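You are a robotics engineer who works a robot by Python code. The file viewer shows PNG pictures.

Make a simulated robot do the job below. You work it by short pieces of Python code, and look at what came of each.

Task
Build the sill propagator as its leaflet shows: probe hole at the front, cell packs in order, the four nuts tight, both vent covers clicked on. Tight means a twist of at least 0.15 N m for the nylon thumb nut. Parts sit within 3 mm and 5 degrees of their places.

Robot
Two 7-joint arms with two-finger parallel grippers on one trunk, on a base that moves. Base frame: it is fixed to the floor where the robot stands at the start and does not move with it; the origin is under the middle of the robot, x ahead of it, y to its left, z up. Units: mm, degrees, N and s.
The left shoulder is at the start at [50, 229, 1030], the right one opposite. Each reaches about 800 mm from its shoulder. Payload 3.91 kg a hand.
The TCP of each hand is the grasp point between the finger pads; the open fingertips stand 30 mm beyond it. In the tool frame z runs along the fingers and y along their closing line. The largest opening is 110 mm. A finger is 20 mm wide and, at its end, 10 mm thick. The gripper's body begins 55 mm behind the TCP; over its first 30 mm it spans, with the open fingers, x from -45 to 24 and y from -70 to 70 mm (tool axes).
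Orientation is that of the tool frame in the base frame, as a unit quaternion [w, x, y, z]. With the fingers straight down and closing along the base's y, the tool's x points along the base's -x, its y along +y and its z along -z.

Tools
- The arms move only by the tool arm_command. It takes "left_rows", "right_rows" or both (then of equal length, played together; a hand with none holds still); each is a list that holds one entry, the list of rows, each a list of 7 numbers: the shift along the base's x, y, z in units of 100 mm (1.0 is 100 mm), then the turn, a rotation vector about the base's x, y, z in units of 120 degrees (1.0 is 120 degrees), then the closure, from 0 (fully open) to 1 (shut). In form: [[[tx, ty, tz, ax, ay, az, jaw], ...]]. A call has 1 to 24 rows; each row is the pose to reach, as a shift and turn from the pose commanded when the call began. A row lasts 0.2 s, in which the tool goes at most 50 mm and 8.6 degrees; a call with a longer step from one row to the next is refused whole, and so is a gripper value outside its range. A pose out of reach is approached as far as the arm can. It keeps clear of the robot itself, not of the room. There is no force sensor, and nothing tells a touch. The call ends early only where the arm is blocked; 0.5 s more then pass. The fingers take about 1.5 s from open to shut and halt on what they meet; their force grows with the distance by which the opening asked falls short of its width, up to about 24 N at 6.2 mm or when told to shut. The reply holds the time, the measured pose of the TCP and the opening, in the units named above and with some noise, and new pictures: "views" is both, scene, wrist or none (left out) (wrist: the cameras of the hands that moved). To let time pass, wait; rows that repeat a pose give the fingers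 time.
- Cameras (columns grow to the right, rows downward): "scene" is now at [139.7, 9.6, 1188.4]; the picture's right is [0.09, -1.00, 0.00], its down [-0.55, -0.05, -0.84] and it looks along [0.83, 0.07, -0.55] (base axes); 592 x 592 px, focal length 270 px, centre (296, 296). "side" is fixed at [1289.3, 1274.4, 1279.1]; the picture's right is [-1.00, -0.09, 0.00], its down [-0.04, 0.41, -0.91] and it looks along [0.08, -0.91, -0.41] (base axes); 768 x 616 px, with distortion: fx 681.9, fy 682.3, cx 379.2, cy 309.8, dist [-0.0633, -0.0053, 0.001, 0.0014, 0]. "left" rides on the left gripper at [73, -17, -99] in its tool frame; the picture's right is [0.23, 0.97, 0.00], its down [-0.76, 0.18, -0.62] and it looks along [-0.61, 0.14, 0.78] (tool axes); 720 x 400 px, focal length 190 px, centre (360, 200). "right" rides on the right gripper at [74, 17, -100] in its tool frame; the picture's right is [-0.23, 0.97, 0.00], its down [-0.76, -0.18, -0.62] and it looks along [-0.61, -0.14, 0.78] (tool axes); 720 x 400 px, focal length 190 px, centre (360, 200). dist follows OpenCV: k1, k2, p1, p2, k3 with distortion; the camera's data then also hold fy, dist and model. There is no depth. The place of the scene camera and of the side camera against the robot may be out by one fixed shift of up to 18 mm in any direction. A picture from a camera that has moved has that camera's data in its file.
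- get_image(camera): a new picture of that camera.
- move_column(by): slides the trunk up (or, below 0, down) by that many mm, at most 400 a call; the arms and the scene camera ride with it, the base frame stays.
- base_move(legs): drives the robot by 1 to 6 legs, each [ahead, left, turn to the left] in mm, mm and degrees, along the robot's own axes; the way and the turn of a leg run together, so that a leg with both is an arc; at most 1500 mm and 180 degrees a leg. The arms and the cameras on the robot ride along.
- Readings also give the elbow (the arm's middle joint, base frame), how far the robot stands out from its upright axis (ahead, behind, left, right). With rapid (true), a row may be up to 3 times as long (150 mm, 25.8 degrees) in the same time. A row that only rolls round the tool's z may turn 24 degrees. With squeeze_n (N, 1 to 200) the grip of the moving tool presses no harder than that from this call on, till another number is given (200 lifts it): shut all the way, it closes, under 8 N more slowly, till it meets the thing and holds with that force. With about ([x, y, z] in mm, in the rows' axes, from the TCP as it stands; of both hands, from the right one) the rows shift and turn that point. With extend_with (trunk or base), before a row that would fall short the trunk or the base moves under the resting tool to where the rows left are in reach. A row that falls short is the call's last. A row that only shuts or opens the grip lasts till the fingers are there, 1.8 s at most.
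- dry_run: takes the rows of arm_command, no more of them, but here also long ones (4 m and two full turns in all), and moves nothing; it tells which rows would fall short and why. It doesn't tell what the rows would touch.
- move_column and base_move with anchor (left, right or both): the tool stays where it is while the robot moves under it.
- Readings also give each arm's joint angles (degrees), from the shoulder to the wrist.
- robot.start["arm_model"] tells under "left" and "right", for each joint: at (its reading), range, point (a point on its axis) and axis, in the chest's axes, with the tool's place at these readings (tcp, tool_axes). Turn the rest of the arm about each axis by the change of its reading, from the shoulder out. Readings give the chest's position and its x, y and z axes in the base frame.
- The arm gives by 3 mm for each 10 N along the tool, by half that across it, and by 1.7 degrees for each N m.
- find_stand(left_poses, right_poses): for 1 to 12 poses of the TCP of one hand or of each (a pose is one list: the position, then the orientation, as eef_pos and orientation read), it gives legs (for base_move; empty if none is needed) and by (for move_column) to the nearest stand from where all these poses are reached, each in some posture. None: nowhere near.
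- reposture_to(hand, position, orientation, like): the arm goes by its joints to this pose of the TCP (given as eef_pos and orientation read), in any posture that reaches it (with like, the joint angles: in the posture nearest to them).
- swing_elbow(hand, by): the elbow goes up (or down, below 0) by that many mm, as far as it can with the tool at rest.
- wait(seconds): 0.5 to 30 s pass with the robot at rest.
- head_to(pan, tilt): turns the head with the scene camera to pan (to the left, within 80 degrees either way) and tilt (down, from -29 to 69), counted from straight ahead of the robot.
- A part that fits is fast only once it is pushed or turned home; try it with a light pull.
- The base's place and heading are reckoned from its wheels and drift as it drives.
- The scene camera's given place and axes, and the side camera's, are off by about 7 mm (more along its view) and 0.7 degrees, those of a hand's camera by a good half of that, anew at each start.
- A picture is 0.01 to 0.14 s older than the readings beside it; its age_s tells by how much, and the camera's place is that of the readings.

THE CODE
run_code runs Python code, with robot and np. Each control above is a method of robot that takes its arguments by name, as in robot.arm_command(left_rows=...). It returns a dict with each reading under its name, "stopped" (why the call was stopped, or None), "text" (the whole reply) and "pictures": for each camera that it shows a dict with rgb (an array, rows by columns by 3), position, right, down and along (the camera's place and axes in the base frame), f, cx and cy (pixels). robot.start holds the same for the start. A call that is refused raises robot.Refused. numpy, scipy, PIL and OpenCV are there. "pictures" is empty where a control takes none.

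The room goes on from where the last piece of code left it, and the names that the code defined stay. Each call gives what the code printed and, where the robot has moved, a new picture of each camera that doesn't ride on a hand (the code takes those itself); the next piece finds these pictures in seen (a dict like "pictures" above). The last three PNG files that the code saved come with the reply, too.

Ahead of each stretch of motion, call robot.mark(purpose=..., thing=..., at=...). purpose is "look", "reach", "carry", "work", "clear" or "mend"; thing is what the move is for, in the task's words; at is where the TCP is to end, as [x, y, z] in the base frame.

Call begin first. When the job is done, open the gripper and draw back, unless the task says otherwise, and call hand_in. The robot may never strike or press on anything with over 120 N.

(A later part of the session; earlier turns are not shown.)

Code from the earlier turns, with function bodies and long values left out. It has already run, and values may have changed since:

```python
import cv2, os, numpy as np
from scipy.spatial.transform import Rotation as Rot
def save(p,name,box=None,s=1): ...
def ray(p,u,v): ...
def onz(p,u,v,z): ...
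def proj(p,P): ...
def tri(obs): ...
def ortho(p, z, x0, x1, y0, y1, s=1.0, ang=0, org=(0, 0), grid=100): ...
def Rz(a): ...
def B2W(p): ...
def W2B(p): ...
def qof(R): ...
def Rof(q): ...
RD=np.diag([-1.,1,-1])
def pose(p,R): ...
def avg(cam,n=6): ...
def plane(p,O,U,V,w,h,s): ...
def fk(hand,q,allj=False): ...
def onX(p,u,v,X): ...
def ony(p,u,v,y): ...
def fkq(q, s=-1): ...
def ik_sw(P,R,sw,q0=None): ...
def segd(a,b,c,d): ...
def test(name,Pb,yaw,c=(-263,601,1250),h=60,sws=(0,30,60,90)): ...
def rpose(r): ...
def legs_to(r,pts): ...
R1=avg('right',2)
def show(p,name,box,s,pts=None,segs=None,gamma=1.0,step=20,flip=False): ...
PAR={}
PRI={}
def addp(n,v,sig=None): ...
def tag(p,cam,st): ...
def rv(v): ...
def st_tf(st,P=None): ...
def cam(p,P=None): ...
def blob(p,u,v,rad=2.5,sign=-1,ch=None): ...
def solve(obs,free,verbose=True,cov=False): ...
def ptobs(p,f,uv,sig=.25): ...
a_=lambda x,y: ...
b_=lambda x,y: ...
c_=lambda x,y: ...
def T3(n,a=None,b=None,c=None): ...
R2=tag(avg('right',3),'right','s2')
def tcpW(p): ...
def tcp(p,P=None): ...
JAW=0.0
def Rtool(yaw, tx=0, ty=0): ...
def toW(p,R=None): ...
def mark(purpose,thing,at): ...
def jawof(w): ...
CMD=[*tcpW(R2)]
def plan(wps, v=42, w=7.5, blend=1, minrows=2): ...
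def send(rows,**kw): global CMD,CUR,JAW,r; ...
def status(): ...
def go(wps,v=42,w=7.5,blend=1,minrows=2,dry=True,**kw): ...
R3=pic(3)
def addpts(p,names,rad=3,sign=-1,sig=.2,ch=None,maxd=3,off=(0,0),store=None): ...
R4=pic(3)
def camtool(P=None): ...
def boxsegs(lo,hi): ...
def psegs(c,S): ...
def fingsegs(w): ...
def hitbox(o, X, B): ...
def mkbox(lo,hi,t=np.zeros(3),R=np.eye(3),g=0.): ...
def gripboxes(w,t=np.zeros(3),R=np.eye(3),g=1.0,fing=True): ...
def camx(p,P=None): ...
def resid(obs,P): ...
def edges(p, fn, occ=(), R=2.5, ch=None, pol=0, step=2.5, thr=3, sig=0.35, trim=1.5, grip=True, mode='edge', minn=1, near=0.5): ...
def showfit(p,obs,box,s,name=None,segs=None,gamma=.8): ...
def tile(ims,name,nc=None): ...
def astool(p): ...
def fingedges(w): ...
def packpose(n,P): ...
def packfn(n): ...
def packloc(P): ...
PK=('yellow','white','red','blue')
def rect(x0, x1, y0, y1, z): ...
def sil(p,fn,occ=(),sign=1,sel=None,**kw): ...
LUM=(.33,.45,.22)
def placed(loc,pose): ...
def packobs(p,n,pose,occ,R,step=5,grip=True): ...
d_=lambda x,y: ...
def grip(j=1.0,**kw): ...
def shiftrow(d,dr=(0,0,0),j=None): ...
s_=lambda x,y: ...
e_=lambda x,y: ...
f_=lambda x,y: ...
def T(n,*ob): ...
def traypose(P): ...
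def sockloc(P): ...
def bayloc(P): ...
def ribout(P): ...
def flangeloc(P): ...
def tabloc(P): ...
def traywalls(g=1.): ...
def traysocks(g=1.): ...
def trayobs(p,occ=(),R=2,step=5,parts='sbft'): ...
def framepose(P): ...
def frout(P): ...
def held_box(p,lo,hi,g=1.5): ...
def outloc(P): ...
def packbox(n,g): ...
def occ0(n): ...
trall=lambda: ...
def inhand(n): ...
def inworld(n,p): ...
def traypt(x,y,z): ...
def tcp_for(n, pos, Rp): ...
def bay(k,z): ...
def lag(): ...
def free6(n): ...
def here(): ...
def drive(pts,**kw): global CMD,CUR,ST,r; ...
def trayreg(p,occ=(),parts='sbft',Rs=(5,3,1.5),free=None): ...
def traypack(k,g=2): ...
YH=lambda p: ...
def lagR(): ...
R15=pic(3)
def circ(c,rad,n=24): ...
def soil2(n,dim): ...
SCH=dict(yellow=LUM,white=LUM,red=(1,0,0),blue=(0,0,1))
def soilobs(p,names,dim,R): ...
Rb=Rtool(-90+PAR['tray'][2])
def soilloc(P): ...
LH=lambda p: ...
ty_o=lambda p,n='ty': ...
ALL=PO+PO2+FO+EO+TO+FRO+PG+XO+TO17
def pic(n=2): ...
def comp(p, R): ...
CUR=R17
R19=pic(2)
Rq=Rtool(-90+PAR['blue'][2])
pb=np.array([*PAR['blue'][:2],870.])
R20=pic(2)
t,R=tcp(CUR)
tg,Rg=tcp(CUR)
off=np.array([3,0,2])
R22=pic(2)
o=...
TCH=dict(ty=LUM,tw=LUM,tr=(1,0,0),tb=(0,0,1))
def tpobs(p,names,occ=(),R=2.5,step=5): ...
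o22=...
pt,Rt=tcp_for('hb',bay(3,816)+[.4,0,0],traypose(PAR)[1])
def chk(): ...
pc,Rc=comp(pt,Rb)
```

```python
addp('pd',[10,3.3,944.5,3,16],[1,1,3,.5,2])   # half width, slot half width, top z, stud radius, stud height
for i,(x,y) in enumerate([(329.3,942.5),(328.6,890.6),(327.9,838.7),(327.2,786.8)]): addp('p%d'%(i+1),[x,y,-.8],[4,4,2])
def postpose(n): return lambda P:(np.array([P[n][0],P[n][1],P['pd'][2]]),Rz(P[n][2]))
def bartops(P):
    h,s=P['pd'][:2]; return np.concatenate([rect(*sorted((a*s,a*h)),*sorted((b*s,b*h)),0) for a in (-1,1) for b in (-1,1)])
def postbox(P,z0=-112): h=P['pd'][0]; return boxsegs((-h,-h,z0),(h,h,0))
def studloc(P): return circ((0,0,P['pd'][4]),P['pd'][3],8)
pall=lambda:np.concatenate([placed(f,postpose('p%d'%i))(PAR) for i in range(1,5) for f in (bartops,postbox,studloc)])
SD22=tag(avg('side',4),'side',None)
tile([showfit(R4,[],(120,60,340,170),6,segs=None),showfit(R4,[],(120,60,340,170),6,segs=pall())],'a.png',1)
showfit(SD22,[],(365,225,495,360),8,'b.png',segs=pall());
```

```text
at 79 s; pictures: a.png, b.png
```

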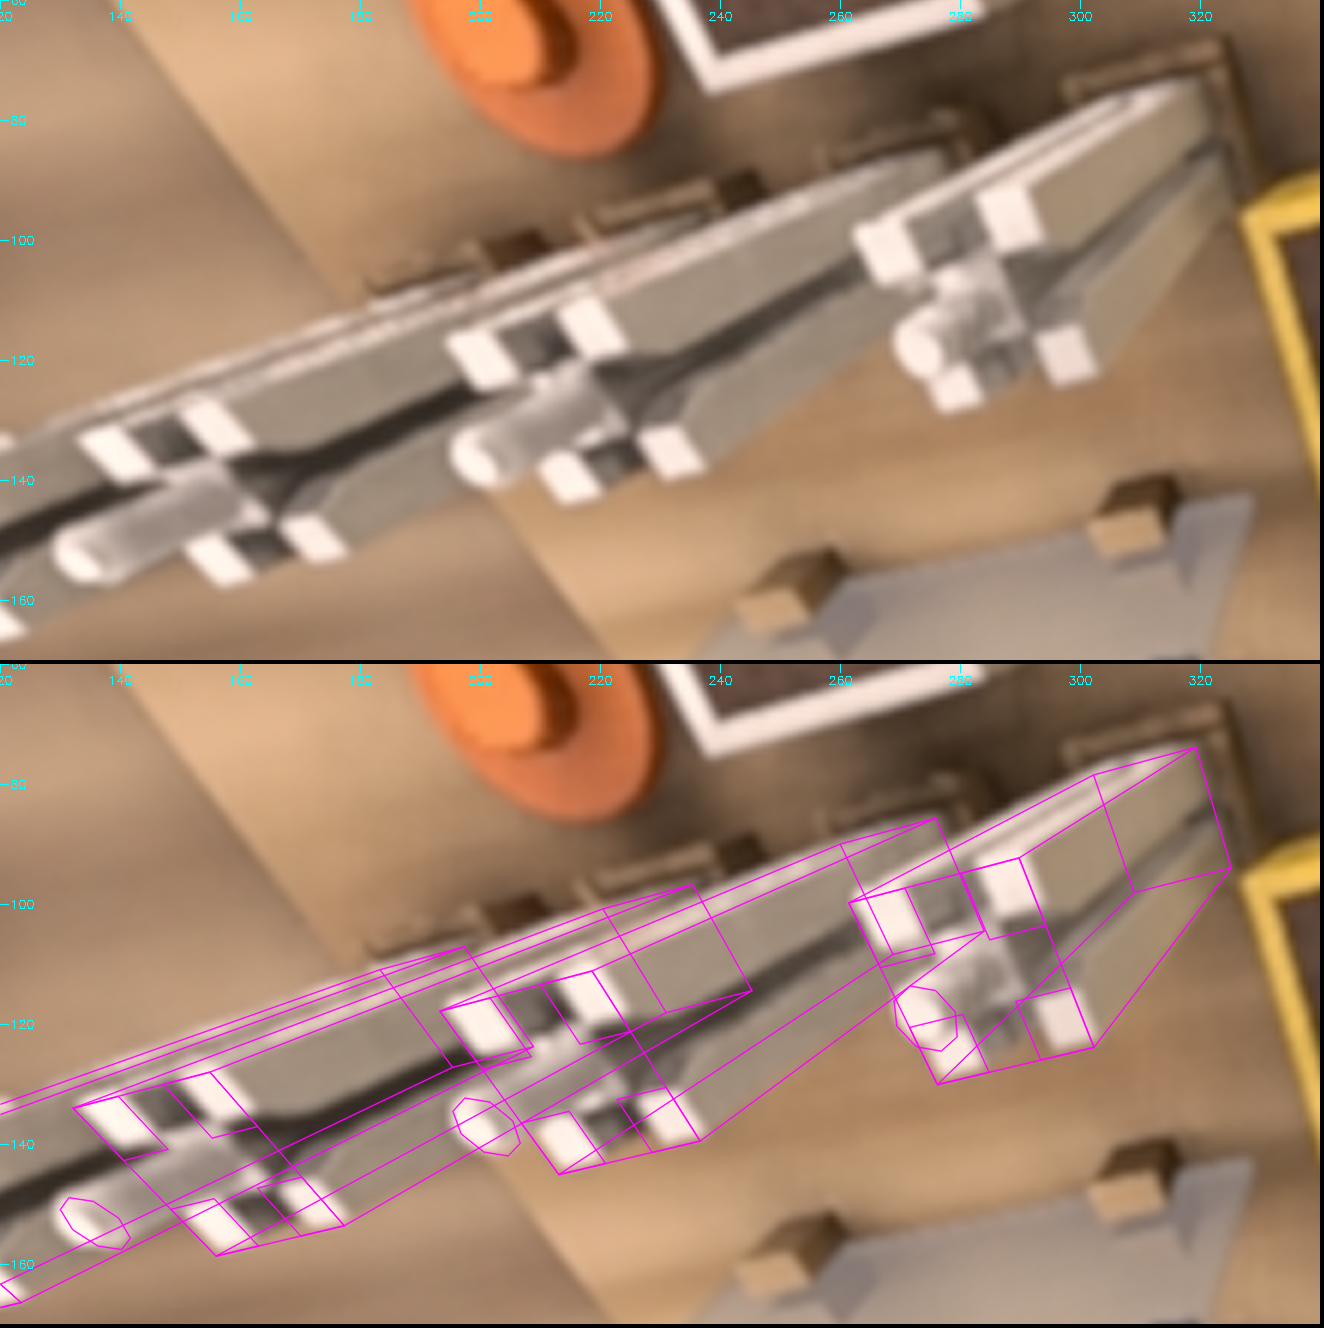

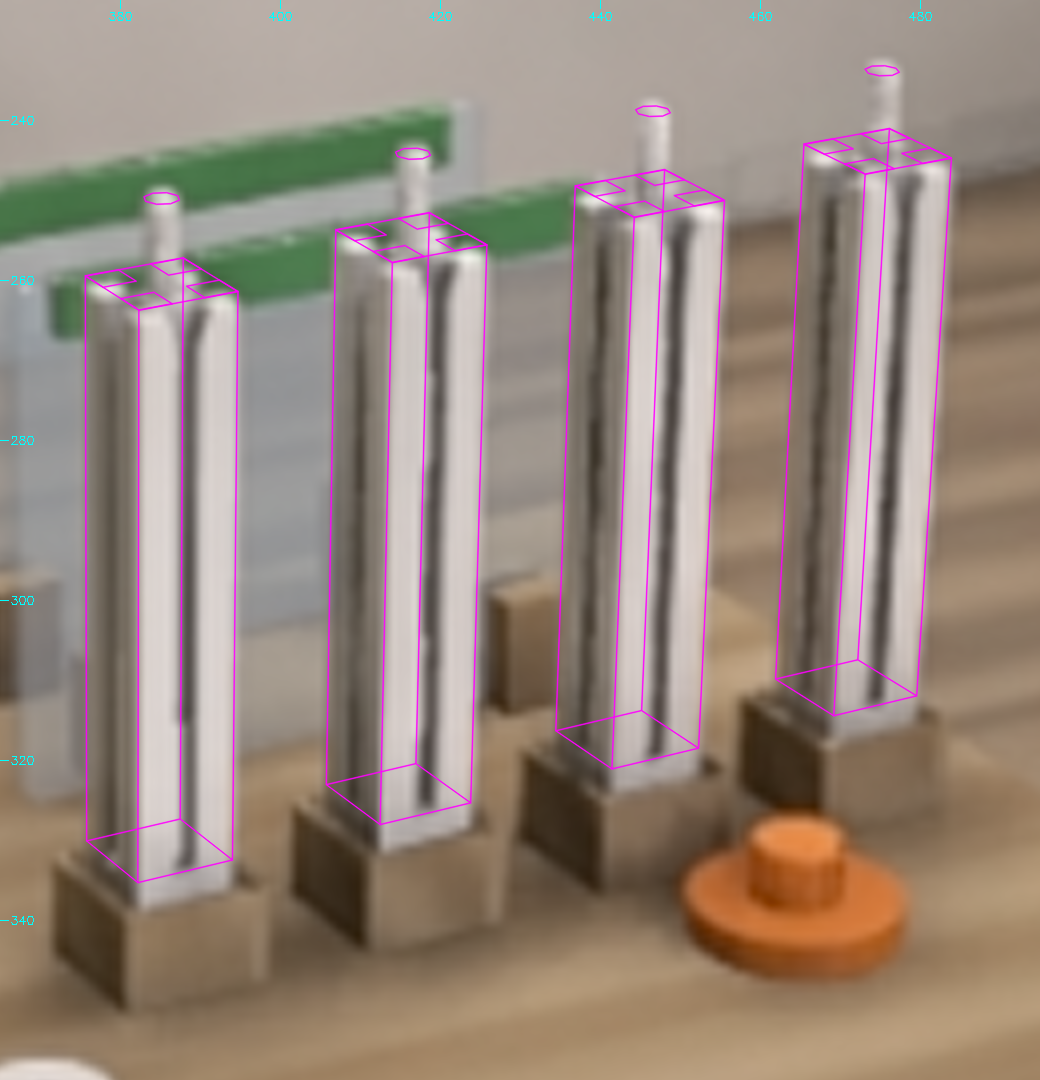

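```python
PAR['pd'][:]=(10,4.2,943.5,3,18)
def pbox(n,g,z0=-135): return mkbox((-10,-10,z0),(10,10,0),*postpose(n)(PAR),g)
def studbox(pose,g=.6): return mkbox((-3,-3,0),(3,3,18),*pose(PAR),g)
def vert(s): return abs(s[0][2]-s[1][2])>50
def postsides(P,z0=-105,z1=-6): h=P['pd'][0]; return boxsegs((-h,-h,z0),(h,h,z1))
def studsil(p,pose,R=2,occ=(),**kw):
    c=camx(p); t,Rr=pose(PAR); d=Rr.T@(c['position']-t); d[2]=0; d/=np.linalg.norm(d); n=np.array([-d[1],d[0],0])
    def loc(P):
        rad=P['pd'][3]; return np.array([[n*rad+[0,0,5],n*rad+[0,0,15]],[-n*rad+[0,0,15],-n*rad+[0,0,5]]])
    return edges(p,placed(loc,pose),occ,R=R,step=2,trim=.5,**kw)
PN=['p1','p2','p3','p4']
for Rr in (3,1.5):
    QO=[]
    for n in PN:
        oc=[pbox(m,1) for m in PN if m!=n]
        QO+=edges(R4,placed(bartops,postpose(n)),oc+[studbox(postpose(m)) for m in PN],R=Rr,ch=LUM,pol=1,step=2,thr=8,sig=.3)
        for p in (SD22,R3,R1,R2):
            QO+=sil(p,placed(postsides,postpose(n)),oc+[packbox(m,1) for m in PK if p is not SD22],sel=vert,R=min(Rr,2),ch=(-.4,0,1),step=5,thr=4)
        QO+=studsil(SD22,postpose(n),R=1.5)
    solve(QO+[o for o in ALL if any(o['p'] is q for q in (R4,R3))],PN+['pd',R4['jit'],R3['jit']],verbose=Rr<2)
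tile([showfit(R4,QO,(120,60,340,170),6,segs=np.concatenate([placed(bartops,postpose(n))(PAR) for n in PN]))],'a.png',1)
print([traypt(sx*75,sy*125,0) for sx in (-1,1) for sy in (-1,1)], here())
```

```text
p1 [328.83 942.76  -0.49] +- [0.17 0.1  0.28]
p2 [328.32 890.75  -0.68] +- [0.16 0.1  0.29]
p3 [327.72 838.83  -0.62] +- [0.16 0.12 0.35]
p4 [327.05 786.88  -0.05] +- [0.18 0.15 0.44]
pd [ 10.28   4.21 943.36   3.29  16.  ] +- [0.03 0.03 0.17 0.15 2.  ]
j2 [-0.71 -0.05  0.67  0.14  0.04 -0.05] +- [0.37 0.18 0.18 0.05 0.08 0.04]
j1 [ 0.53 -0.06  0.56  0.06  0.06 -0.02] +- [0.3  0.15 0.12 0.02 0.05 0.01]
n 728 med px 0.166 rms 0.3
[array([327.6, 266.4,   0. ]), array([332.6, 516.3,   0. ]), array([477.6, 263.4,   0. ]), array([482.6, 513.3,   0. ])] (np.float64(-305.8318311440567), np.float64(532.7324033441279), 60.173140497967125)
at 79 s; pictures: a.png
```

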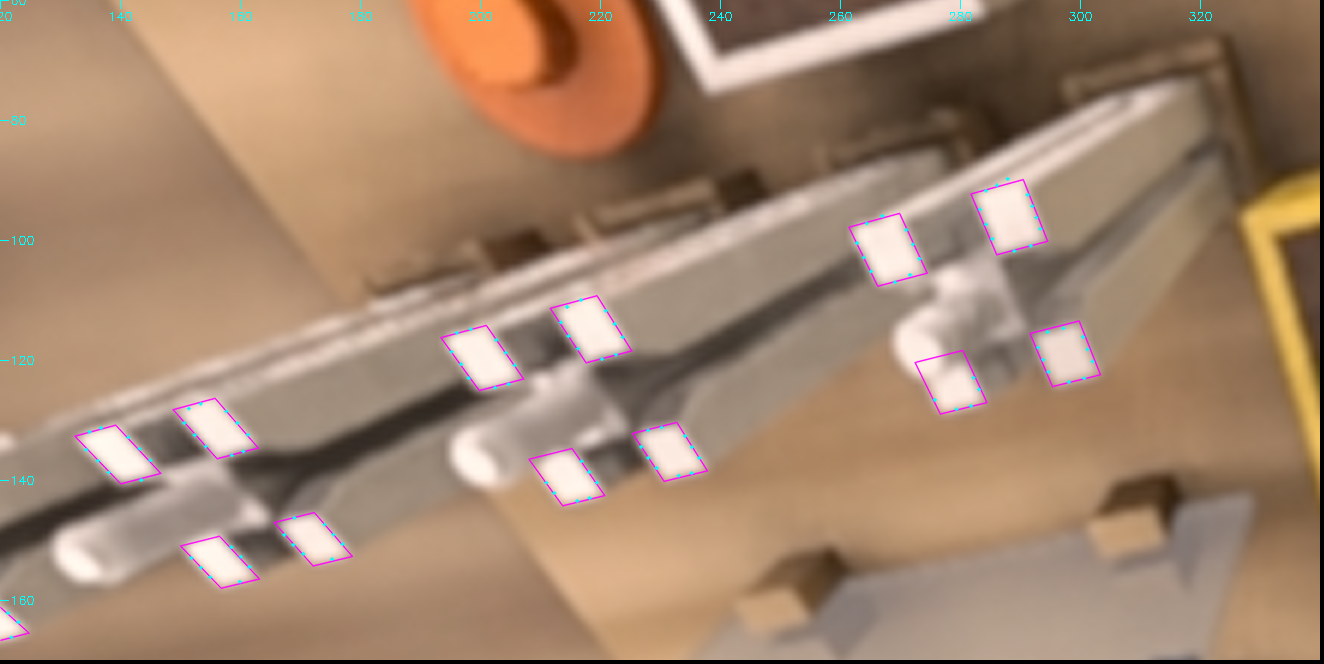

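```python
mark('clear','blue cell pack',pt+[0,0,120])
grip(0.0)
Rp=Rtool(-90.7,-12); pp=np.array([*PAR['p4'][:2],932.])
go([(pc+[0,0,28],Rc,None,18),(pc+[0,10,110],Rc,None),((395,470,1020),Rtool(-91,-4),jawof(80))],v=46)
R23=pic(3)
mark('reach','corner post',pp)
off=np.array([2.5,-1,1])
go([(pp-off+[10,-40,90],Rp,jawof(42)),(pp-off+[0,0,65],Rp,None),(pp-off+[0,0,40],Rp,None,20)],v=46)
R24=pic(3)
showfit(R24,[],(200,0,560,260),3.5,'a.png',segs=pall());
addp('tb',[*bay(3,816.3),0,0,PAR['tray'][2]],[2,2,.4,.3,.3,1])
for Rr in (4,2):
    o23=tpobs(R23,['ty','tw','tr','tb'],(),Rr,3)+trayobs(R23,[traypack(k) for k in range(4)],Rr); solve(o23,['tb',R23['jit']],verbose=Rr<3)
print(bay(3,816))
showfit(R23,o23,(240,0,480,240),3.5,'b.png',gamma=.6);
```

```text
t 79.2 tcp [403.4 312.1 874.1] yaw -91.22 lag [ 0.84 -0.95  1.31] [-0.03  0.6  -0.04] w 109.9 q [  79   99 -126   62  -62   51  -76] elb [ 172.  278. 1248.] chest 1253.2
t 81.2 tcp [ 398.1  467.6 1022.5] yaw -91.31 lag [ 3.13 -2.38  2.54] [-0.19  0.39 -0.31] w 80.0 q [ 74  98 -84  83 -89  84 -43] elb [ 177.  286. 1258.] chest 1249.3
t 83.5 tcp [327.  785.5 971.9] yaw -90.62 lag [ 2.5  -2.39  0.94] [0.01 0.38 0.07] w 41.5 q [ 78  46 -86  57 -98  93 -18] elb [ 212.  551. 1206.] chest 1252.4
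tb [404.51 316.27 815.9   -0.13   0.06  -1.12] +- [0.27 0.46 0.37 0.27 0.28 0.36]
j25 [0.41 0.87 0.43 0.12 0.04 0.01] +- [0.31 0.26 0.15 0.05 0.06 0.03]
n 393 med px 0.216 rms 0.47
[403.5 310.4 816. ]
at 84 s; pictures: scene, side, a.png, b.png
```

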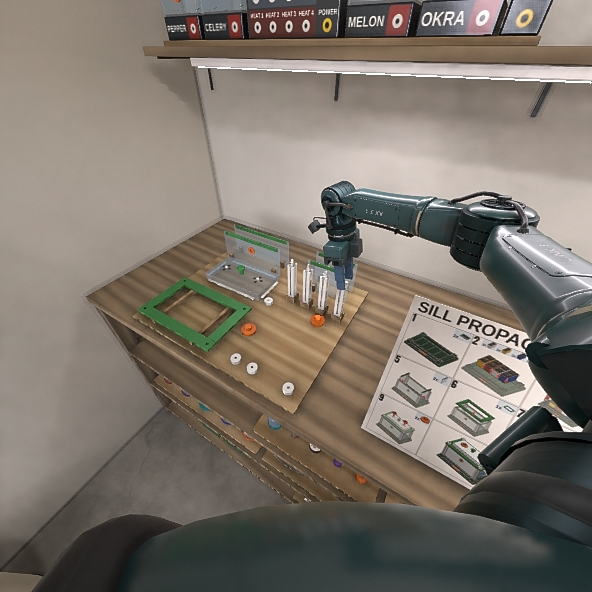

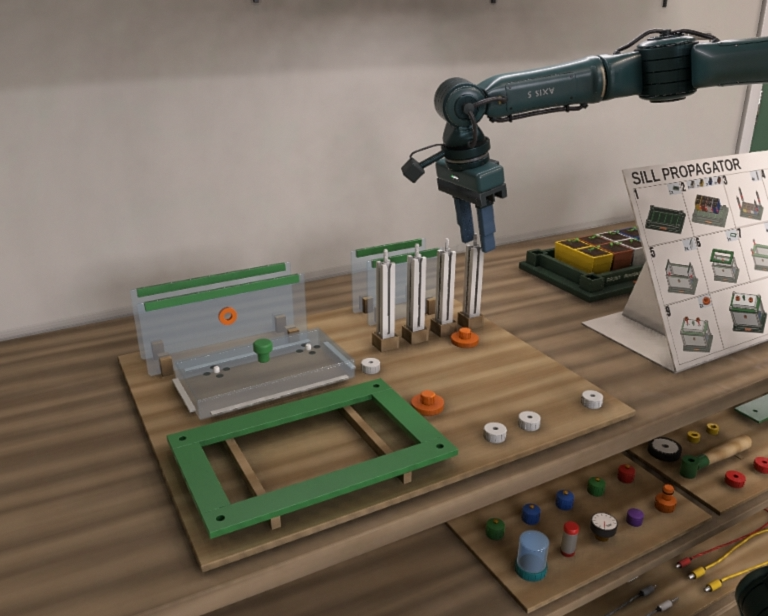

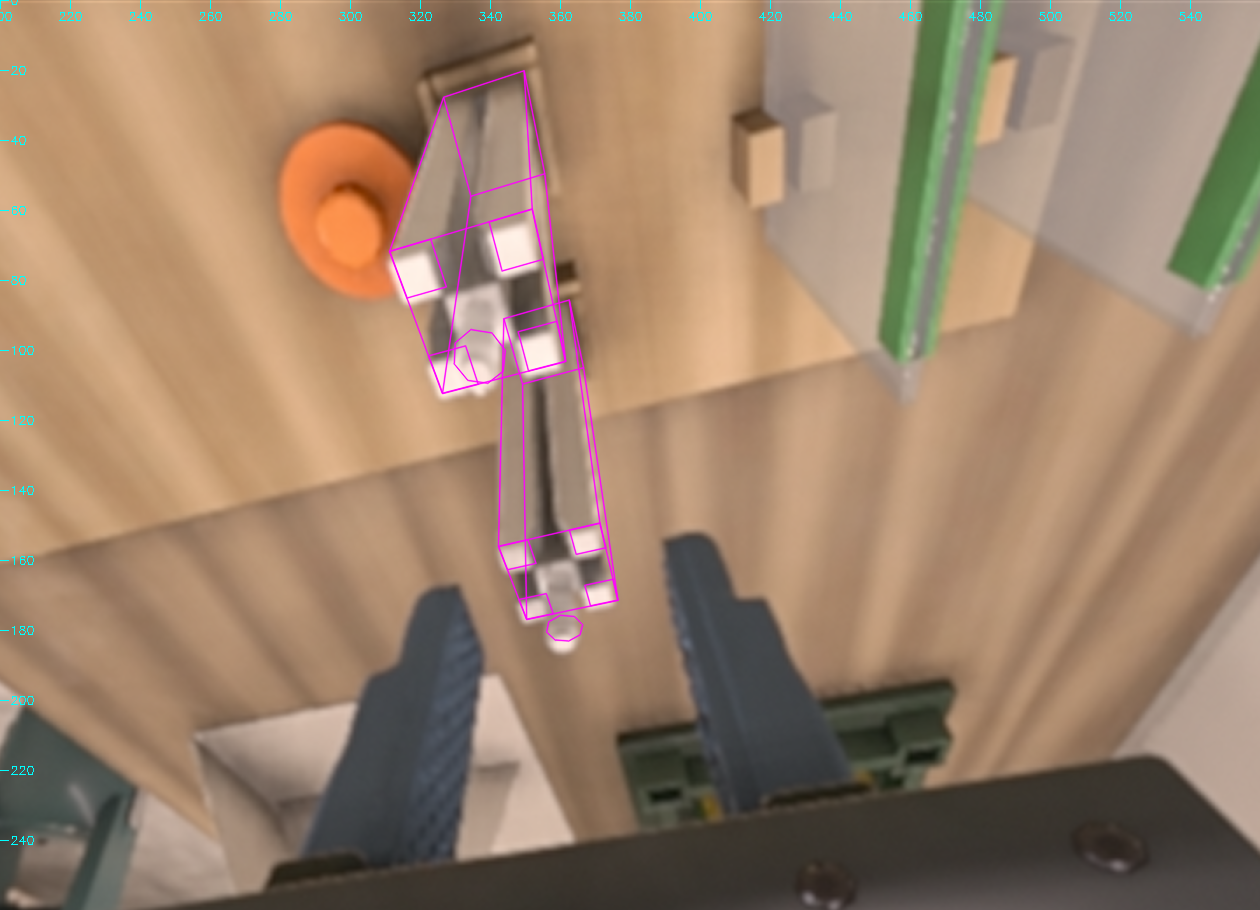

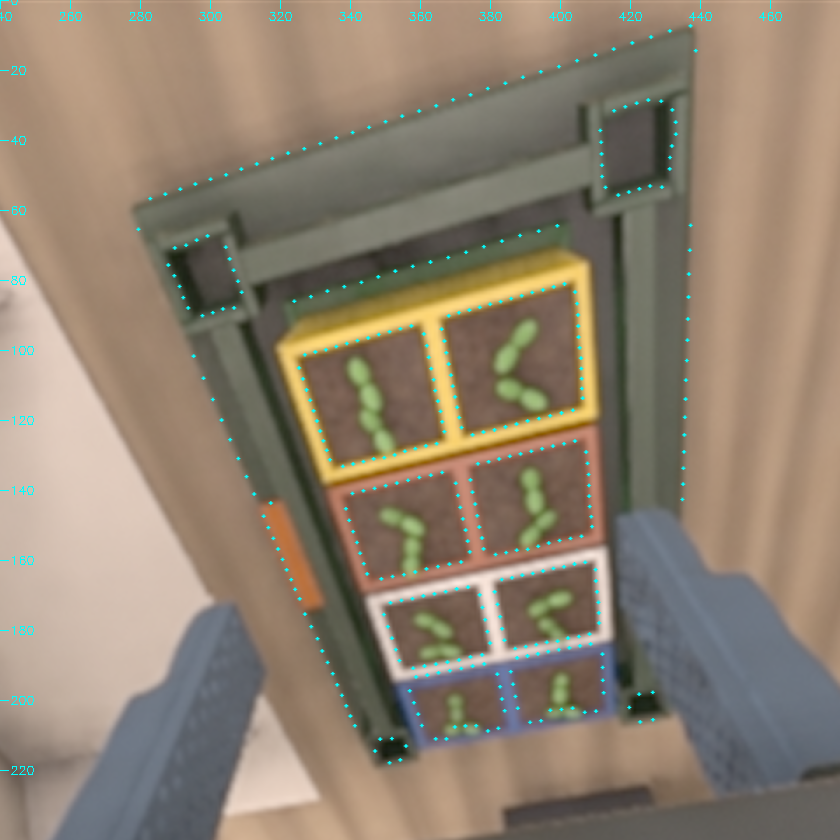

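```python
def reachable(wps):
    rows=[]
    for p,R in wps:
        p,R=toW(p,R); rows.append([*map(float,(p-CMD[0])/100),*map(float,np.degrees(Rot.from_matrix(R@CMD[1].T).as_rotvec())/120),JAW])
    return robot.dry_run(right_rows=[rows])['text']
print(reachable([(pp+[0,0,100],Rp),(traypt(75,-125,1000),Rp),(traypt(75,-125,925),Rp)]))
PAR['tb'][:]=PRI['tb'][0]
def postobs(p,pose,occ=(),R=2,sides=True,grip=True,z0=-105):
    o=edges(p,placed(bartops,pose),list(occ)+[studbox(pose)],R=R,ch=LUM,pol=1,step=2,thr=8,sig=.3,grip=grip)
    if sides: o+=sil(p,placed(lambda P:postsides(P,z0),pose),occ,sel=vert,R=R,ch=(-.7,0,1),step=4,thr=2,grip=grip,sig=.5)
    return o
PAR['pd'][4]=18
for Rr in (3,1.5):
    o=postobs(R24,postpose('p4'),[pbox('p3',1)],Rr)+postobs(R24,postpose('p3'),[],Rr); solve(o,[R24['jit']],verbose=Rr<2)
print(tcp(R24)[0]-pp)
pc,Rc=comp(pp,Rp)
go([(pc+[0,0,14],Rc,None,20),(pc,Rc,None,10)])
grip()
R25=pic(3); T25=astool(R25)
tg,Rg=tcp(R25); a,B=postpose('p4')(PAR)
addp('hp',[*(Rg.T@(a-tg)),*np.degrees(Rot.from_matrix(RD.T@Rg.T@B).as_rotvec())],[3,3,3,2,2,2]); print(PAR['hp'])
show(R25,'a.png',(280,20,460,250),4,segs=psegs(cam(R25),pall()));
```

```text
every row is in reach
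j26 [ 0.6   1.3  -0.02 -0.11 -0.11  0.04] +- [0.14 0.18 0.22 0.1  0.07 0.06]
n 124 med px 0.161 rms 0.258
[ 0.6 -0.1 39.9]
t 85.5 tcp [326.5 786.1 933.3] yaw -90.64 lag [ 2.55 -1.86  2.25] [-0.03  0.57  0.15] w 41.5 q [ 74  44 -86  53 -99  88 -19] elb [ 205.  557. 1189.] chest 1252.4
t 86.3 tcp [326.5 785.3 932.1] yaw -91.01 lag [ 2.5  -2.66  1.03] [ 0.03  0.49 -0.22] w 19.8 q [ 74  44 -86  53 -99  88 -19] elb [ 205.  557. 1189.] chest 1252.4
[ -0.8   0.5 -11.3   9.5   9.2  90.6]
at 86 s; pictures: scene, side, a.png
```

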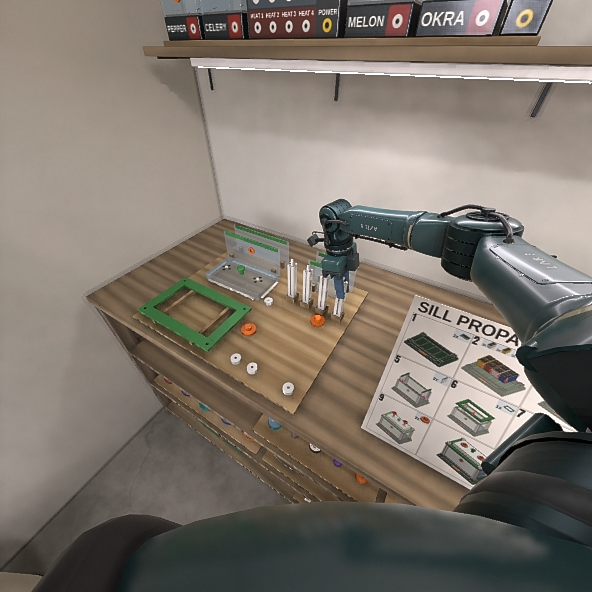

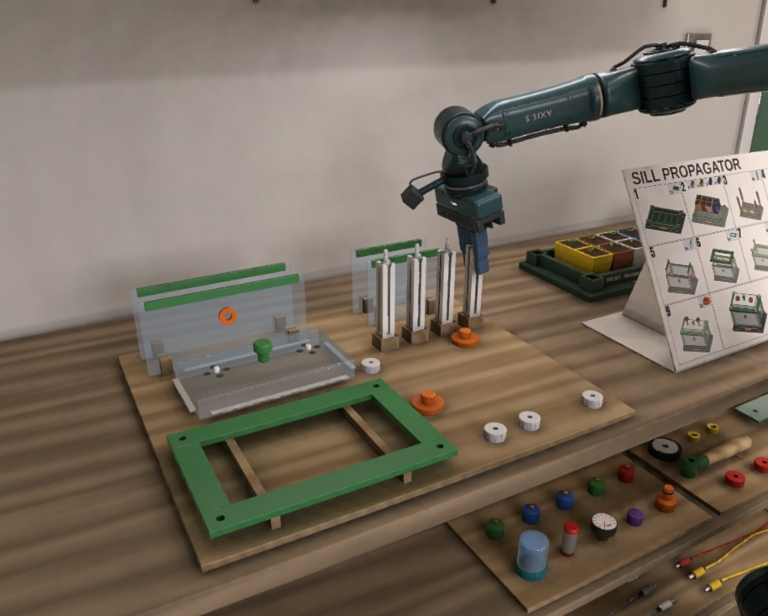

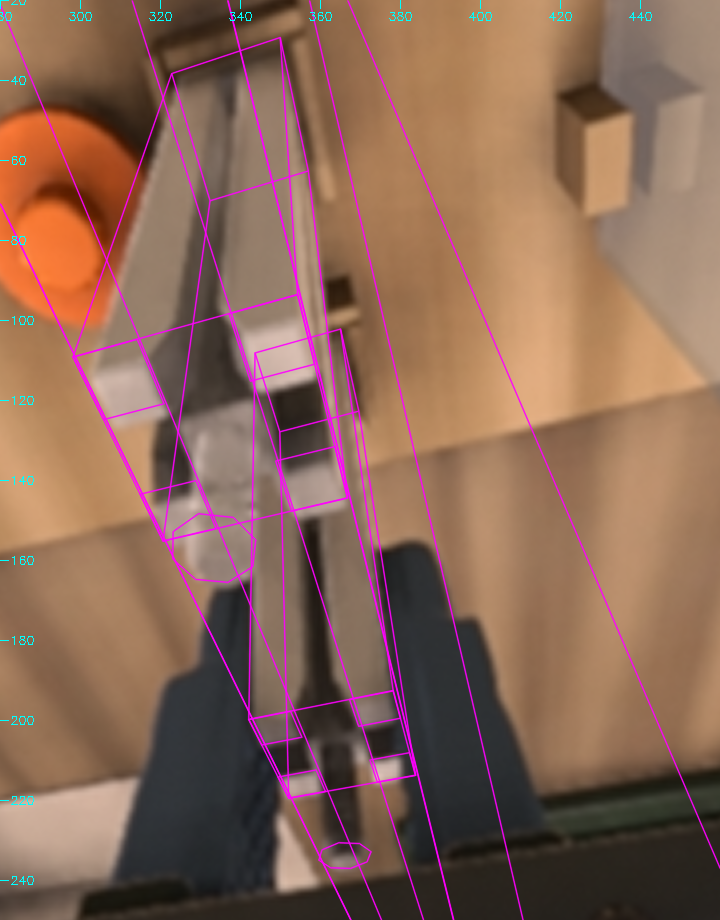

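```python
sBR=traypt(75,-125,0); mark('carry','corner post',sBR+[0,0,937])
go([(pc+[0,0,30],Rc,None,16),(pc+[3,-15,80],Rc,None),((400,600,1025),Rp,None),((450,450,1020),Rtool(-91.1,-12),None)],v=46)
R26=pic(3); T26=astool(R26); SD26=tag(avg('side',3),'side',None)
PLEN=135.4
def postfull(P): h=P['pd'][0]-.25; return boxsegs((-h,-h,-PLEN),(h,h,0))
tile([showfit(T26,[],(320,90,410,245),6,segs=np.concatenate([placed(f,inhand('hp'))(PAR) for f in (postfull,bartops,studloc)])),showfit(SD26,[],(550,140,610,250),8,segs=placed(postfull,inworld('hp',R26))(PAR)),show(R26,None,(320,90,410,245),6)],'a.png')
```

```text
t 89.1 tcp [ 452.   449.  1023.4] yaw -91.39 lag [ 2.03 -1.01  3.35] [-0.14  0.34 -0.31] w 19.8 q [ 74  89 -83  65 -96  90 -52] elb [ 203.  330. 1247.] chest 1252.4
at 89 s; pictures: scene, side, a.png
```

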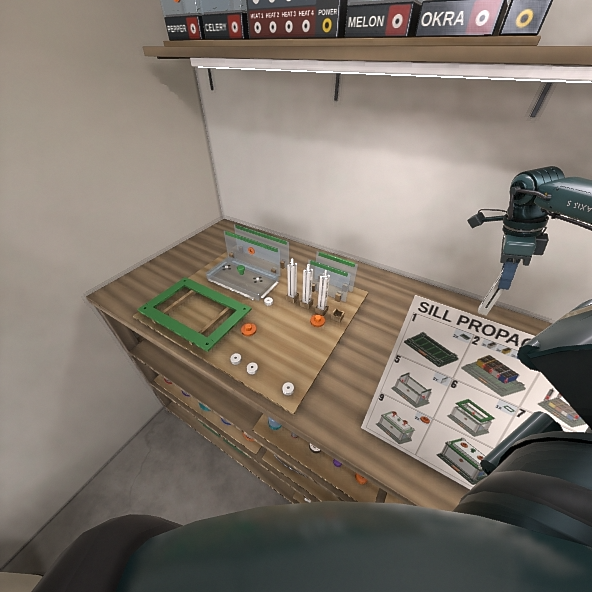

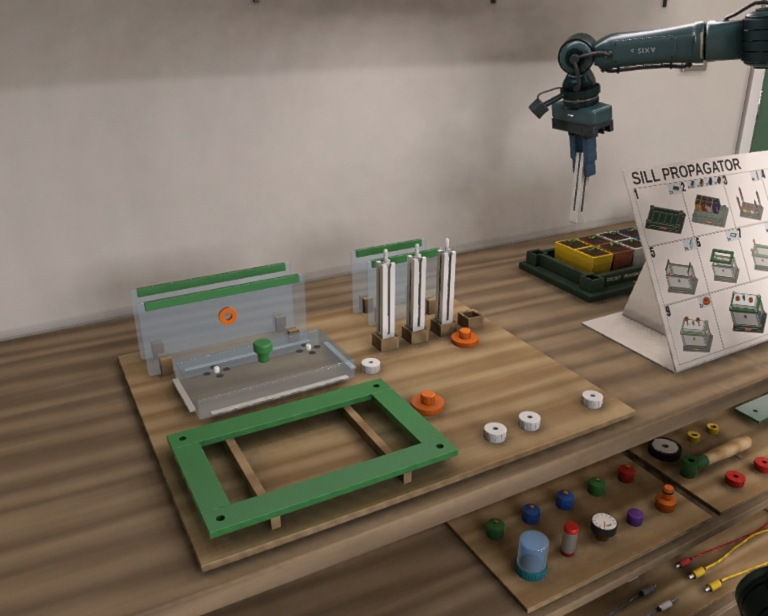

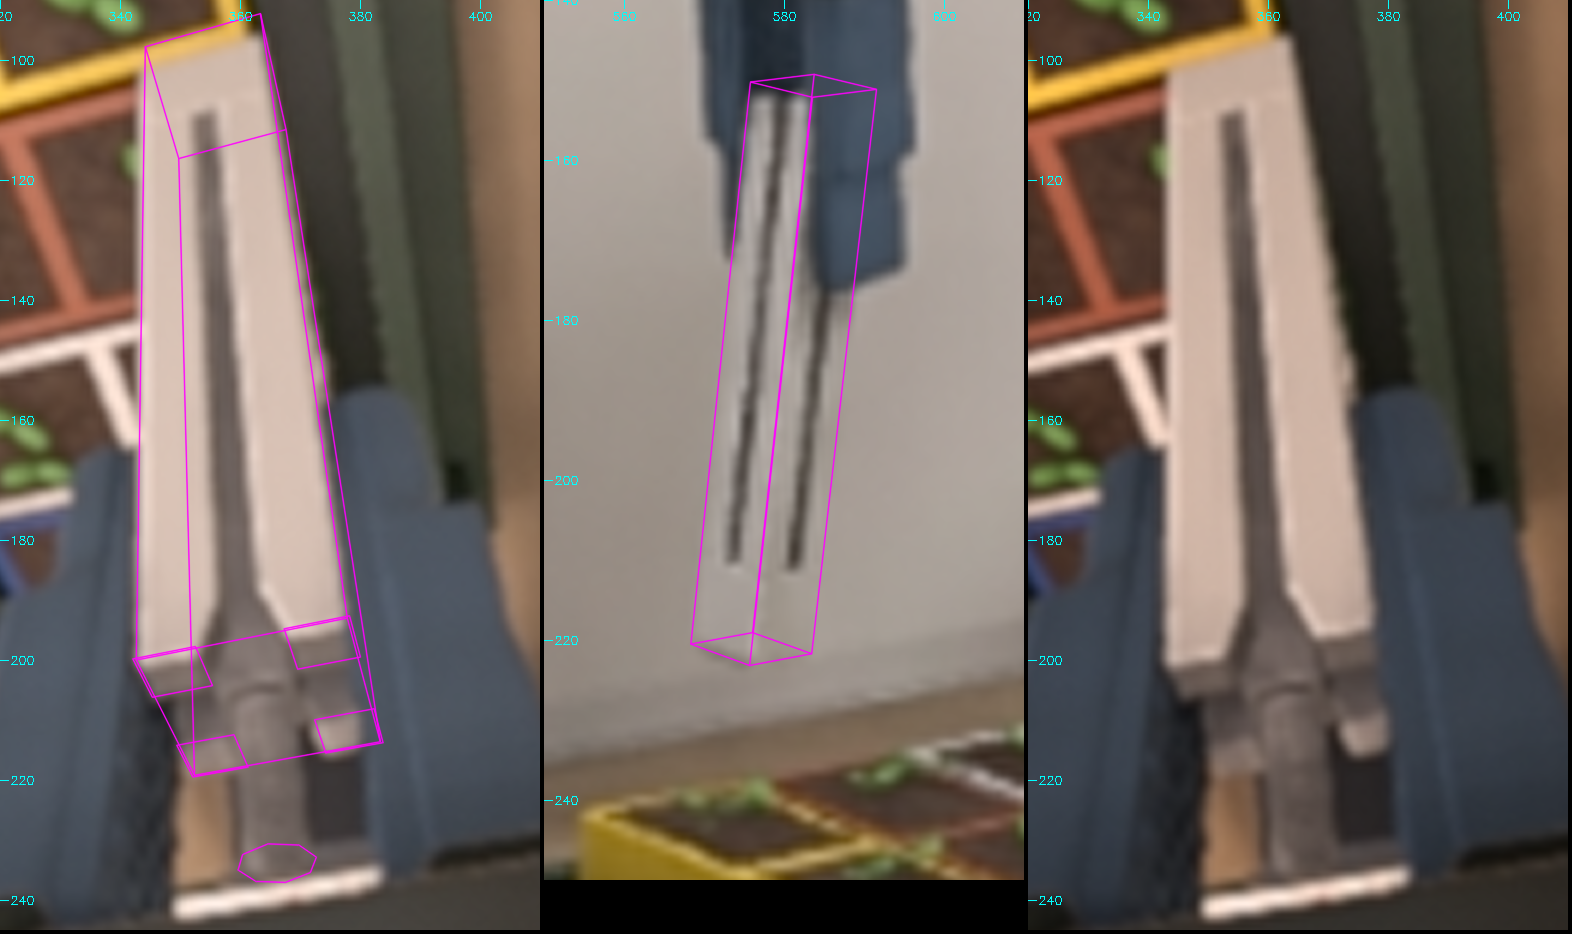

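```python
addp('ps',[10,1.7,-111,4.2,-135.4,1.5],[.05,.3,2,.3,.3,3])  # half width, slot half, slot end z, flare half, foot z, chamfer
def faceloc(P):
    # near (+y) face, bright on the +N side when seen from outside
    h,s,ze,fl,zf,ch=P['ps']; y=h
    S=[[(h,y,-1),(h,y,-125)],[(-h,y,-125),(-h,y,-1)],[(s,y,ze+1),(s,y,-12)],[(-s,y,-12),(-s,y,ze+1)],[(-s,y,ze),(s,y,ze)],[(fl,y,0),(h,y,0)],[(-h,y,0),(-fl,y,0)]]
    return np.array(S,float)
def footloc(P):
    h,s,ze,fl,zf,ch=P['ps']; return np.array([[(h-2,h-ch,zf),(-h+2,h-ch,zf)]],float)
def slotlines(P):
    h,s,ze,fl,zf,ch=P['ps']; return np.array([[(0,h,ze+4),(0,h,-50)],[(-h,0,ze+4),(-h,0,-50)]],float)
def slotends(P):
    h,s,ze,fl,zf,ch=P['ps']; return np.array([[(-1,h,ze),(1,h,ze)],[(-h,-1,ze),(-h,1,ze)]],float)
def facesign(p,pose):
    c=camx(p); uv=psegs(c,placed(faceloc,pose)(PAR)); a,b=uv[0]; D=(b-a)/np.linalg.norm(b-a); N=np.array([D[1],-D[0]]); return 1 if (uv[1].mean(0)-a)@N>0 else -1
def heldpost(T,n,R,foot=True):
    sg=facesign(T,inhand(n)); c=camx(T); t,Rr=inhand(n)(PAR); cx=(Rr.T@(c['position']-t))[0]
    keep=[2,3,4,5,6]+([0] if cx<9 else [])+([1] if cx>-9 else [])
    o=edges(T,placed(lambda P:faceloc(P)[keep],inhand(n)),R=R,ch=(0,.3,.7),pol=sg,step=3,thr=6,sig=.3,trim=1.2,grip=False,near=.3)
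    if foot: o+=edges(T,placed(footloc,inhand(n)),R=R,ch=(0,0,1),pol=sg,step=2,thr=6,sig=.4,grip=False,near=.3)
    return o
for Rr in (4,2,1.5):
    HO=heldpost(T26,'hp',Rr)
    HS=edges(SD26,placed(slotlines,inworld('hp',R26)),R=2,ch=LUM,mode='ridge',pol=-1,step=3,thr=1)+edges(SD26,placed(slotends,inworld('hp',R26)),R=2.5,ch=LUM,trim=0,step=1,thr=3)
    o26=tpobs(R26,['ty','tr','tw'],[held_box(R26,(-40,-12,-35),(12,12,130))],Rr)+trayobs(R26,[traypack(k) for k in range(4)]+[held_box(R26,(-40,-12,-35),(12,12,130))],Rr)
    solve(HO+HS+o26,['hp','ps',R26['jit']],verbose=Rr<2)
a,B=inworld('hp',R26)(PAR); print(a,np.degrees(Rot.from_matrix(B).as_rotvec()))
tile([showfit(T26,HO,(320,90,410,245),6,segs=np.concatenate([placed(f,inhand('hp'))(PAR) for f in (faceloc,footloc)])),showfit(SD26,HS,(550,140,610,250),8,segs=placed(postfull,inworld('hp',R26))(PAR))],'a.png')
```

```text
hp [ -2.04   0.11 -10.92   9.6   10.06  88.85] +- [0.47 0.21 0.7  0.41 0.26 0.81]
ps [  10.06    1.95 -112.41    4.2  -135.4     0.36] +- [0.04 0.03 0.77 0.3  0.3  0.68]
j28 [ 0.14 -0.27 -0.41  0.27 -0.1   0.1 ] +- [0.27 0.28 0.18 0.06 0.06 0.03]
n 337 med px 0.145 rms 0.307
[ 452.3  449.  1034. ] [ 0.7  0.2 -2.1]
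at 89 s; pictures: a.png
```

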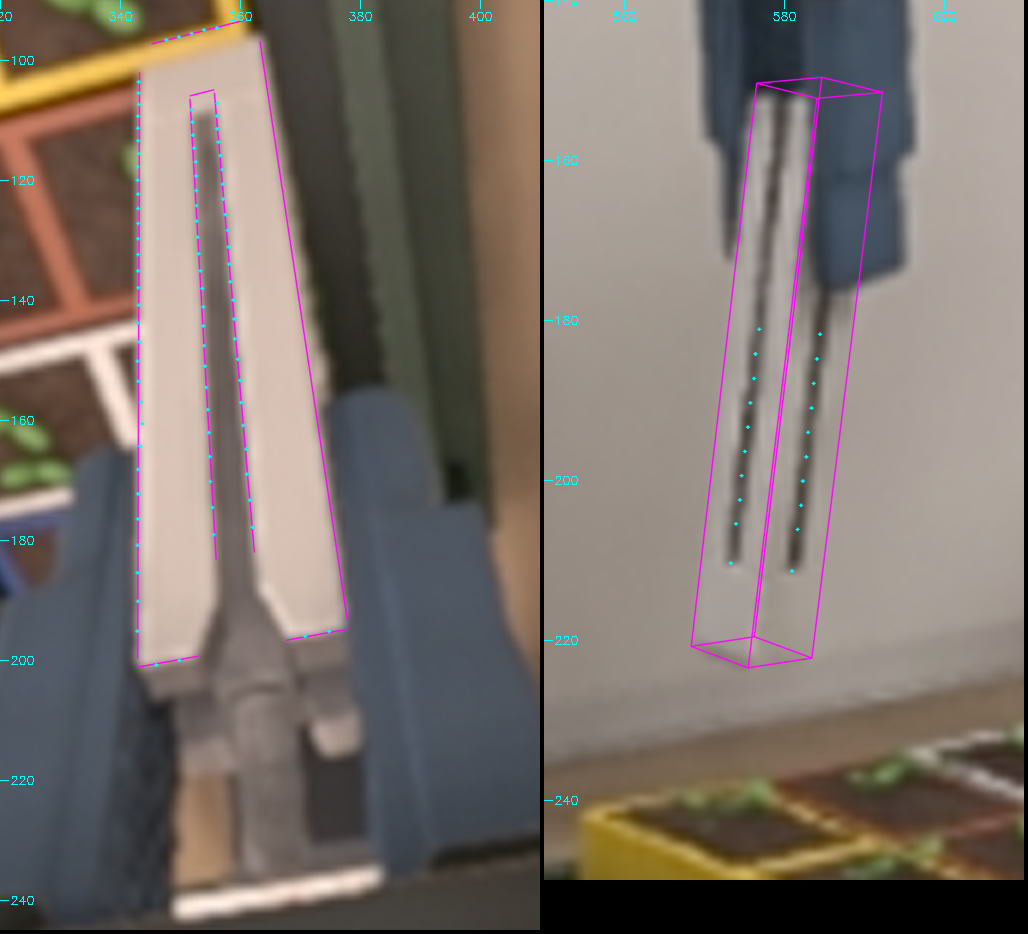

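```python
addp('so',[0,0,0],[1.5,1.5,1.5])
def inworld_s(n,p):
    def f(P): a,B=inworld(n,p)(P); return a+P['so'],B
    return f
slotend=lambda n:placed(lambda P:np.array([[0,P['ps'][0],P['ps'][2]]]),inhand(n))
PRI['hp'][0][5]=90; PRI['hp'][1][5]=.3
solve([o for o in HO[:1]]+[ptobs(T26,slotend('hp'),(354,108.8),.1)],['hp'],verbose=False)
for Rr in (1.5,1.5):
    HO=heldpost(T26,'hp',Rr)
    HS=edges(SD26,placed(slotlines,inworld_s('hp',R26)),R=2,ch=LUM,mode='ridge',pol=-1,step=3,thr=1,sig=.15)+edges(SD26,placed(slotends,inworld_s('hp',R26)),R=2.5,ch=LUM,trim=0,step=1,thr=3)
    solve(HO+HS+[ptobs(T26,slotend('hp'),(354,108.8),.2)],['hp','ps','so'])
a,B=inworld('hp',R26)(PAR); print(a,np.degrees(Rot.from_matrix(B).as_rotvec()))
tile([showfit(T26,HO,(320,90,410,245),6,segs=np.concatenate([placed(f,inhand('hp'))(PAR) for f in (faceloc,footloc)])),showfit(SD26,HS,(550,140,610,250),8,segs=placed(postfull,inworld_s('hp',R26))(PAR)),show(SD26,None,(560,195,595,235),14,gamma=1.6,step=10)],'a.png')
```

```text
hp [ -0.9    0.56 -12.45   9.42   9.8   89.89] +- [0.47 0.15 0.62 0.26 0.17 0.28]
ps [  10.01    1.93 -111.46    4.2  -135.4     0.53] +- [0.04 0.04 1.26 0.3  0.3  0.62]
so [-0.9  -0.39 -2.  ] +- [1.1  1.09 1.21]
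n 110 med px 0.086 rms 0.338
hp [ -0.96   0.54 -12.34   9.47   9.83  89.88] +- [0.47 0.15 0.63 0.26 0.17 0.28]
ps [  10.01    1.93 -111.27    4.2  -135.4     0.59] +- [0.04 0.04 1.26 0.3  0.3  0.61]
so [-0.89 -0.41 -1.92] +- [1.1  1.09 1.21]
n 110 med px 0.092 rms 0.341
[ 452.8  450.3 1035.2] [ 0.4  0.3 -1.1]
at 89 s; pictures: a.png
```

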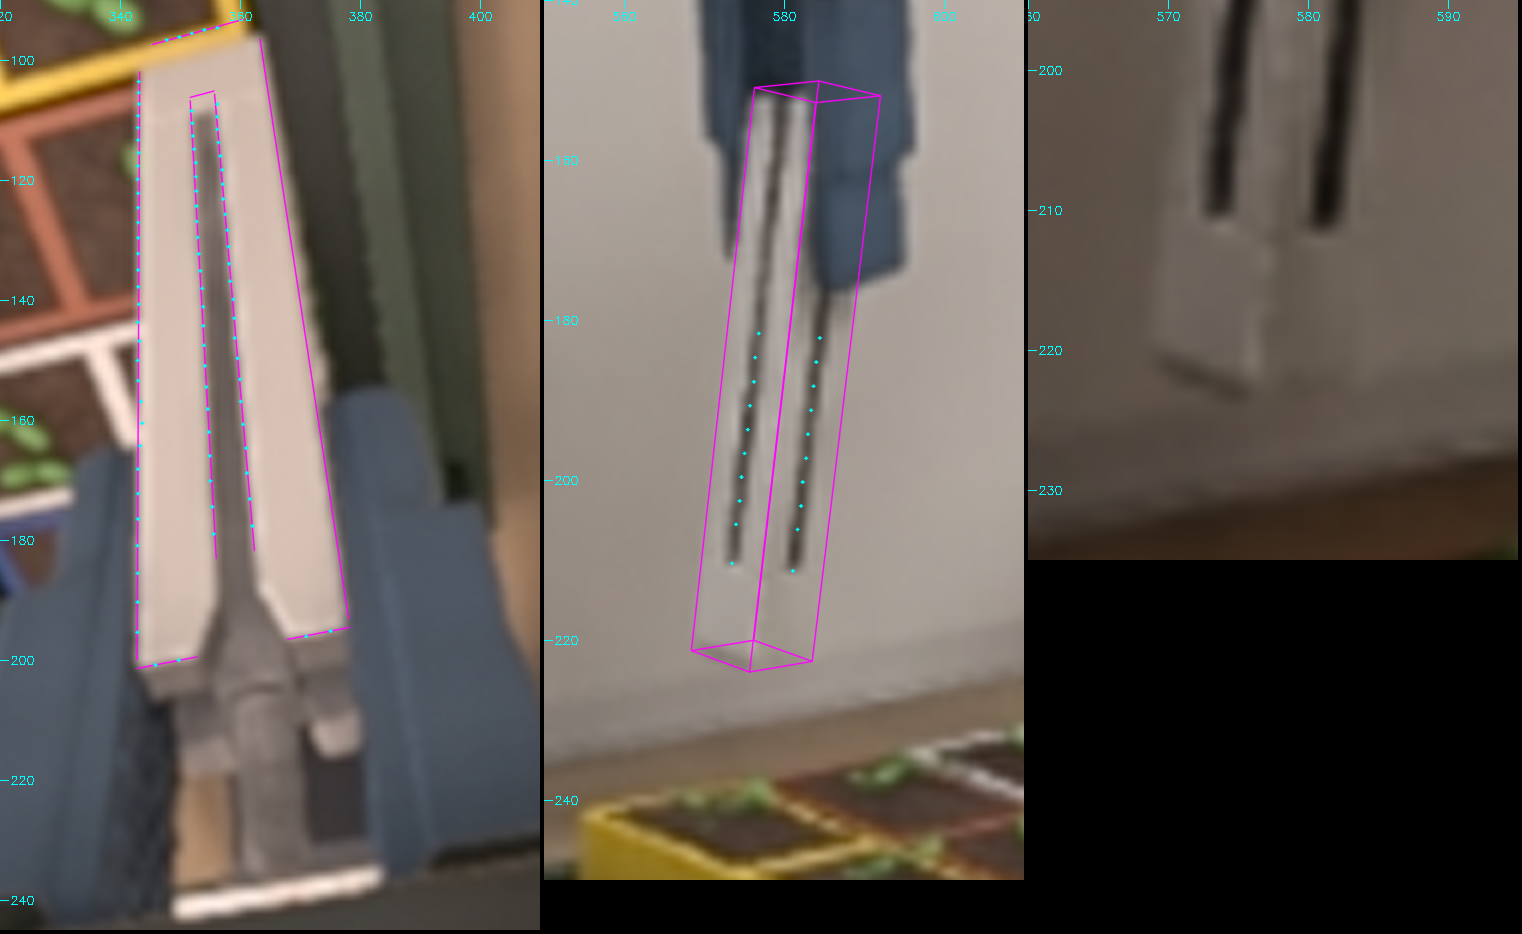

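```python
PRI['ps'][0][:]=(10,1.93,-111.4,4.2,-133.4,0); PRI['ps'][1][:]=(.03,.2,.7,.3,.3,.01); PAR['ps'][:]=PRI['ps'][0]
HO=heldpost(T26,'hp',1.5,foot=False)
solve(HO+[ptobs(T26,slotend('hp'),(354,108.8),3)]*100,['hp'],verbose=False)
for Rr in (1.5,):
    HO=heldpost(T26,'hp',Rr,foot=False)
    solve(HO+HS+[ptobs(T26,slotend('hp'),(354,108.8),.4)]*3,['hp','ps','so'])
a,B=inworld('hp',R26)(PAR); print(a,np.degrees(Rot.from_matrix(B).as_rotvec()))
tile([showfit(T26,HO,(330,90,390,150),10,segs=np.concatenate([placed(f,inhand('hp'))(PAR) for f in (faceloc,footloc)])),showfit(SD26,HS,(555,145,600,230),7,segs=placed(postfull,inworld_s('hp',R26))(PAR))],'a.png')
```

```text
hp [ -1.41   0.4  -12.     8.59   9.29  89.76] +- [0.42 0.14 0.59 0.22 0.14 0.28]
ps [  10.03    1.96 -110.15    4.2  -133.4     0.  ] +- [0.03 0.04 0.57 0.3  0.3  0.01]
so [ 0.01  0.83 -2.88] +- [1.06 1.05 0.84]
n 107 med px 0.125 rms 0.204
[ 452.6  449.8 1035. ] [-0.5  0.5 -1.3]
at 89 s; pictures: a.png
```

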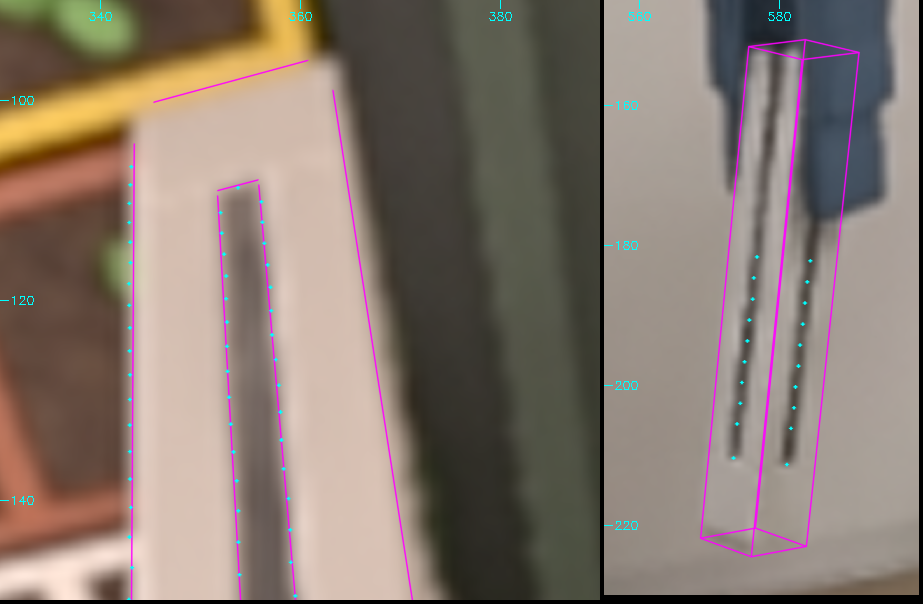

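```python
PLEN=134; PAR['ps'][4]=-131; PRI['ps'][0][4]=-131; PRI['ps'][0][2]=-110
Rtr=lambda:traypose(PAR)[1]
def post_target(sx,sy,ztop): return tcp_for('hp',traypt(sx*75,sy*125,ztop),Rtr())
pt,Rt=post_target(1,-1,981); pc,Rc=comp(pt,Rt)
go([(pc+[0,15,38],Rc,None),(pc+[0,0,22],Rc,None,25),(pc,Rc,None,14)])
R27=pic(4)
def PH(p,n='hp',g=1.5): return [mkbox((-10,-10,-134),(10,10,18),*inworld(n,p)(PAR),g)]
TP=[traypack(k) for k in range(4)]
def trayall(p,occ,R,parts='sbft',packs=('ty','tr','tw','tb')): return tpobs(p,packs,occ,R)+trayobs(p,TP+list(occ),R,parts=parts)
for Rr in (4,2):
    o27=trayall(R27,PH(R27),Rr,packs=('tw','tr')); ob=tpobs(R27,['tb'],PH(R27),Rr); solve(o27+ob,[R27['jit'],'tb'],verbose=Rr<3)
def footerr(p,sx,sy,n='hp'):
    a,B=inworld(n,p)(PAR); f=a+B@[0,0,-134]; d=f-traypt(sx*75,sy*125,838); print('foot - socket top',d,'tilt',np.degrees(Rot.from_matrix(B@Rtr().T).as_rotvec()).round(2)); return d
footerr(R27,1,-1)
tile([showfit(R27,o27+ob,(200,0,440,240),3.5,gamma=.6),showfit(R27,[],(325,75,385,135),13,gamma=.5,segs=np.concatenate([placed(sockloc,traypose)(PAR),placed(postfull,inworld('hp',R27))(PAR)]))],'a.png')
```

```text
t 91.0 tcp [477.7 261.8 969.4] yaw -91.41 lag [ 2.62 -1.85  3.38] [-0.23  0.11 -0.45] w 19.8 q [ 62  92 -96  39 -74  71 -83] elb [ 188.  311. 1246.] chest 1252.4
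j29 [ 0.49  1.54 -0.62 -0.24 -0.22  0.09] +- [0.28 0.31 0.34 0.09 0.09 0.05]
tb [404.96 310.91 816.99  -0.36  -0.05  -1.15] +- [0.23 0.21 0.27 0.23 0.17 0.09]
n 161 med px 0.083 rms 0.247
foot - socket top [ 1.7 -0.3  8.8] tilt [-0.6 -0.3 -0.1]
at 91 s; pictures: scene, side, a.png
```

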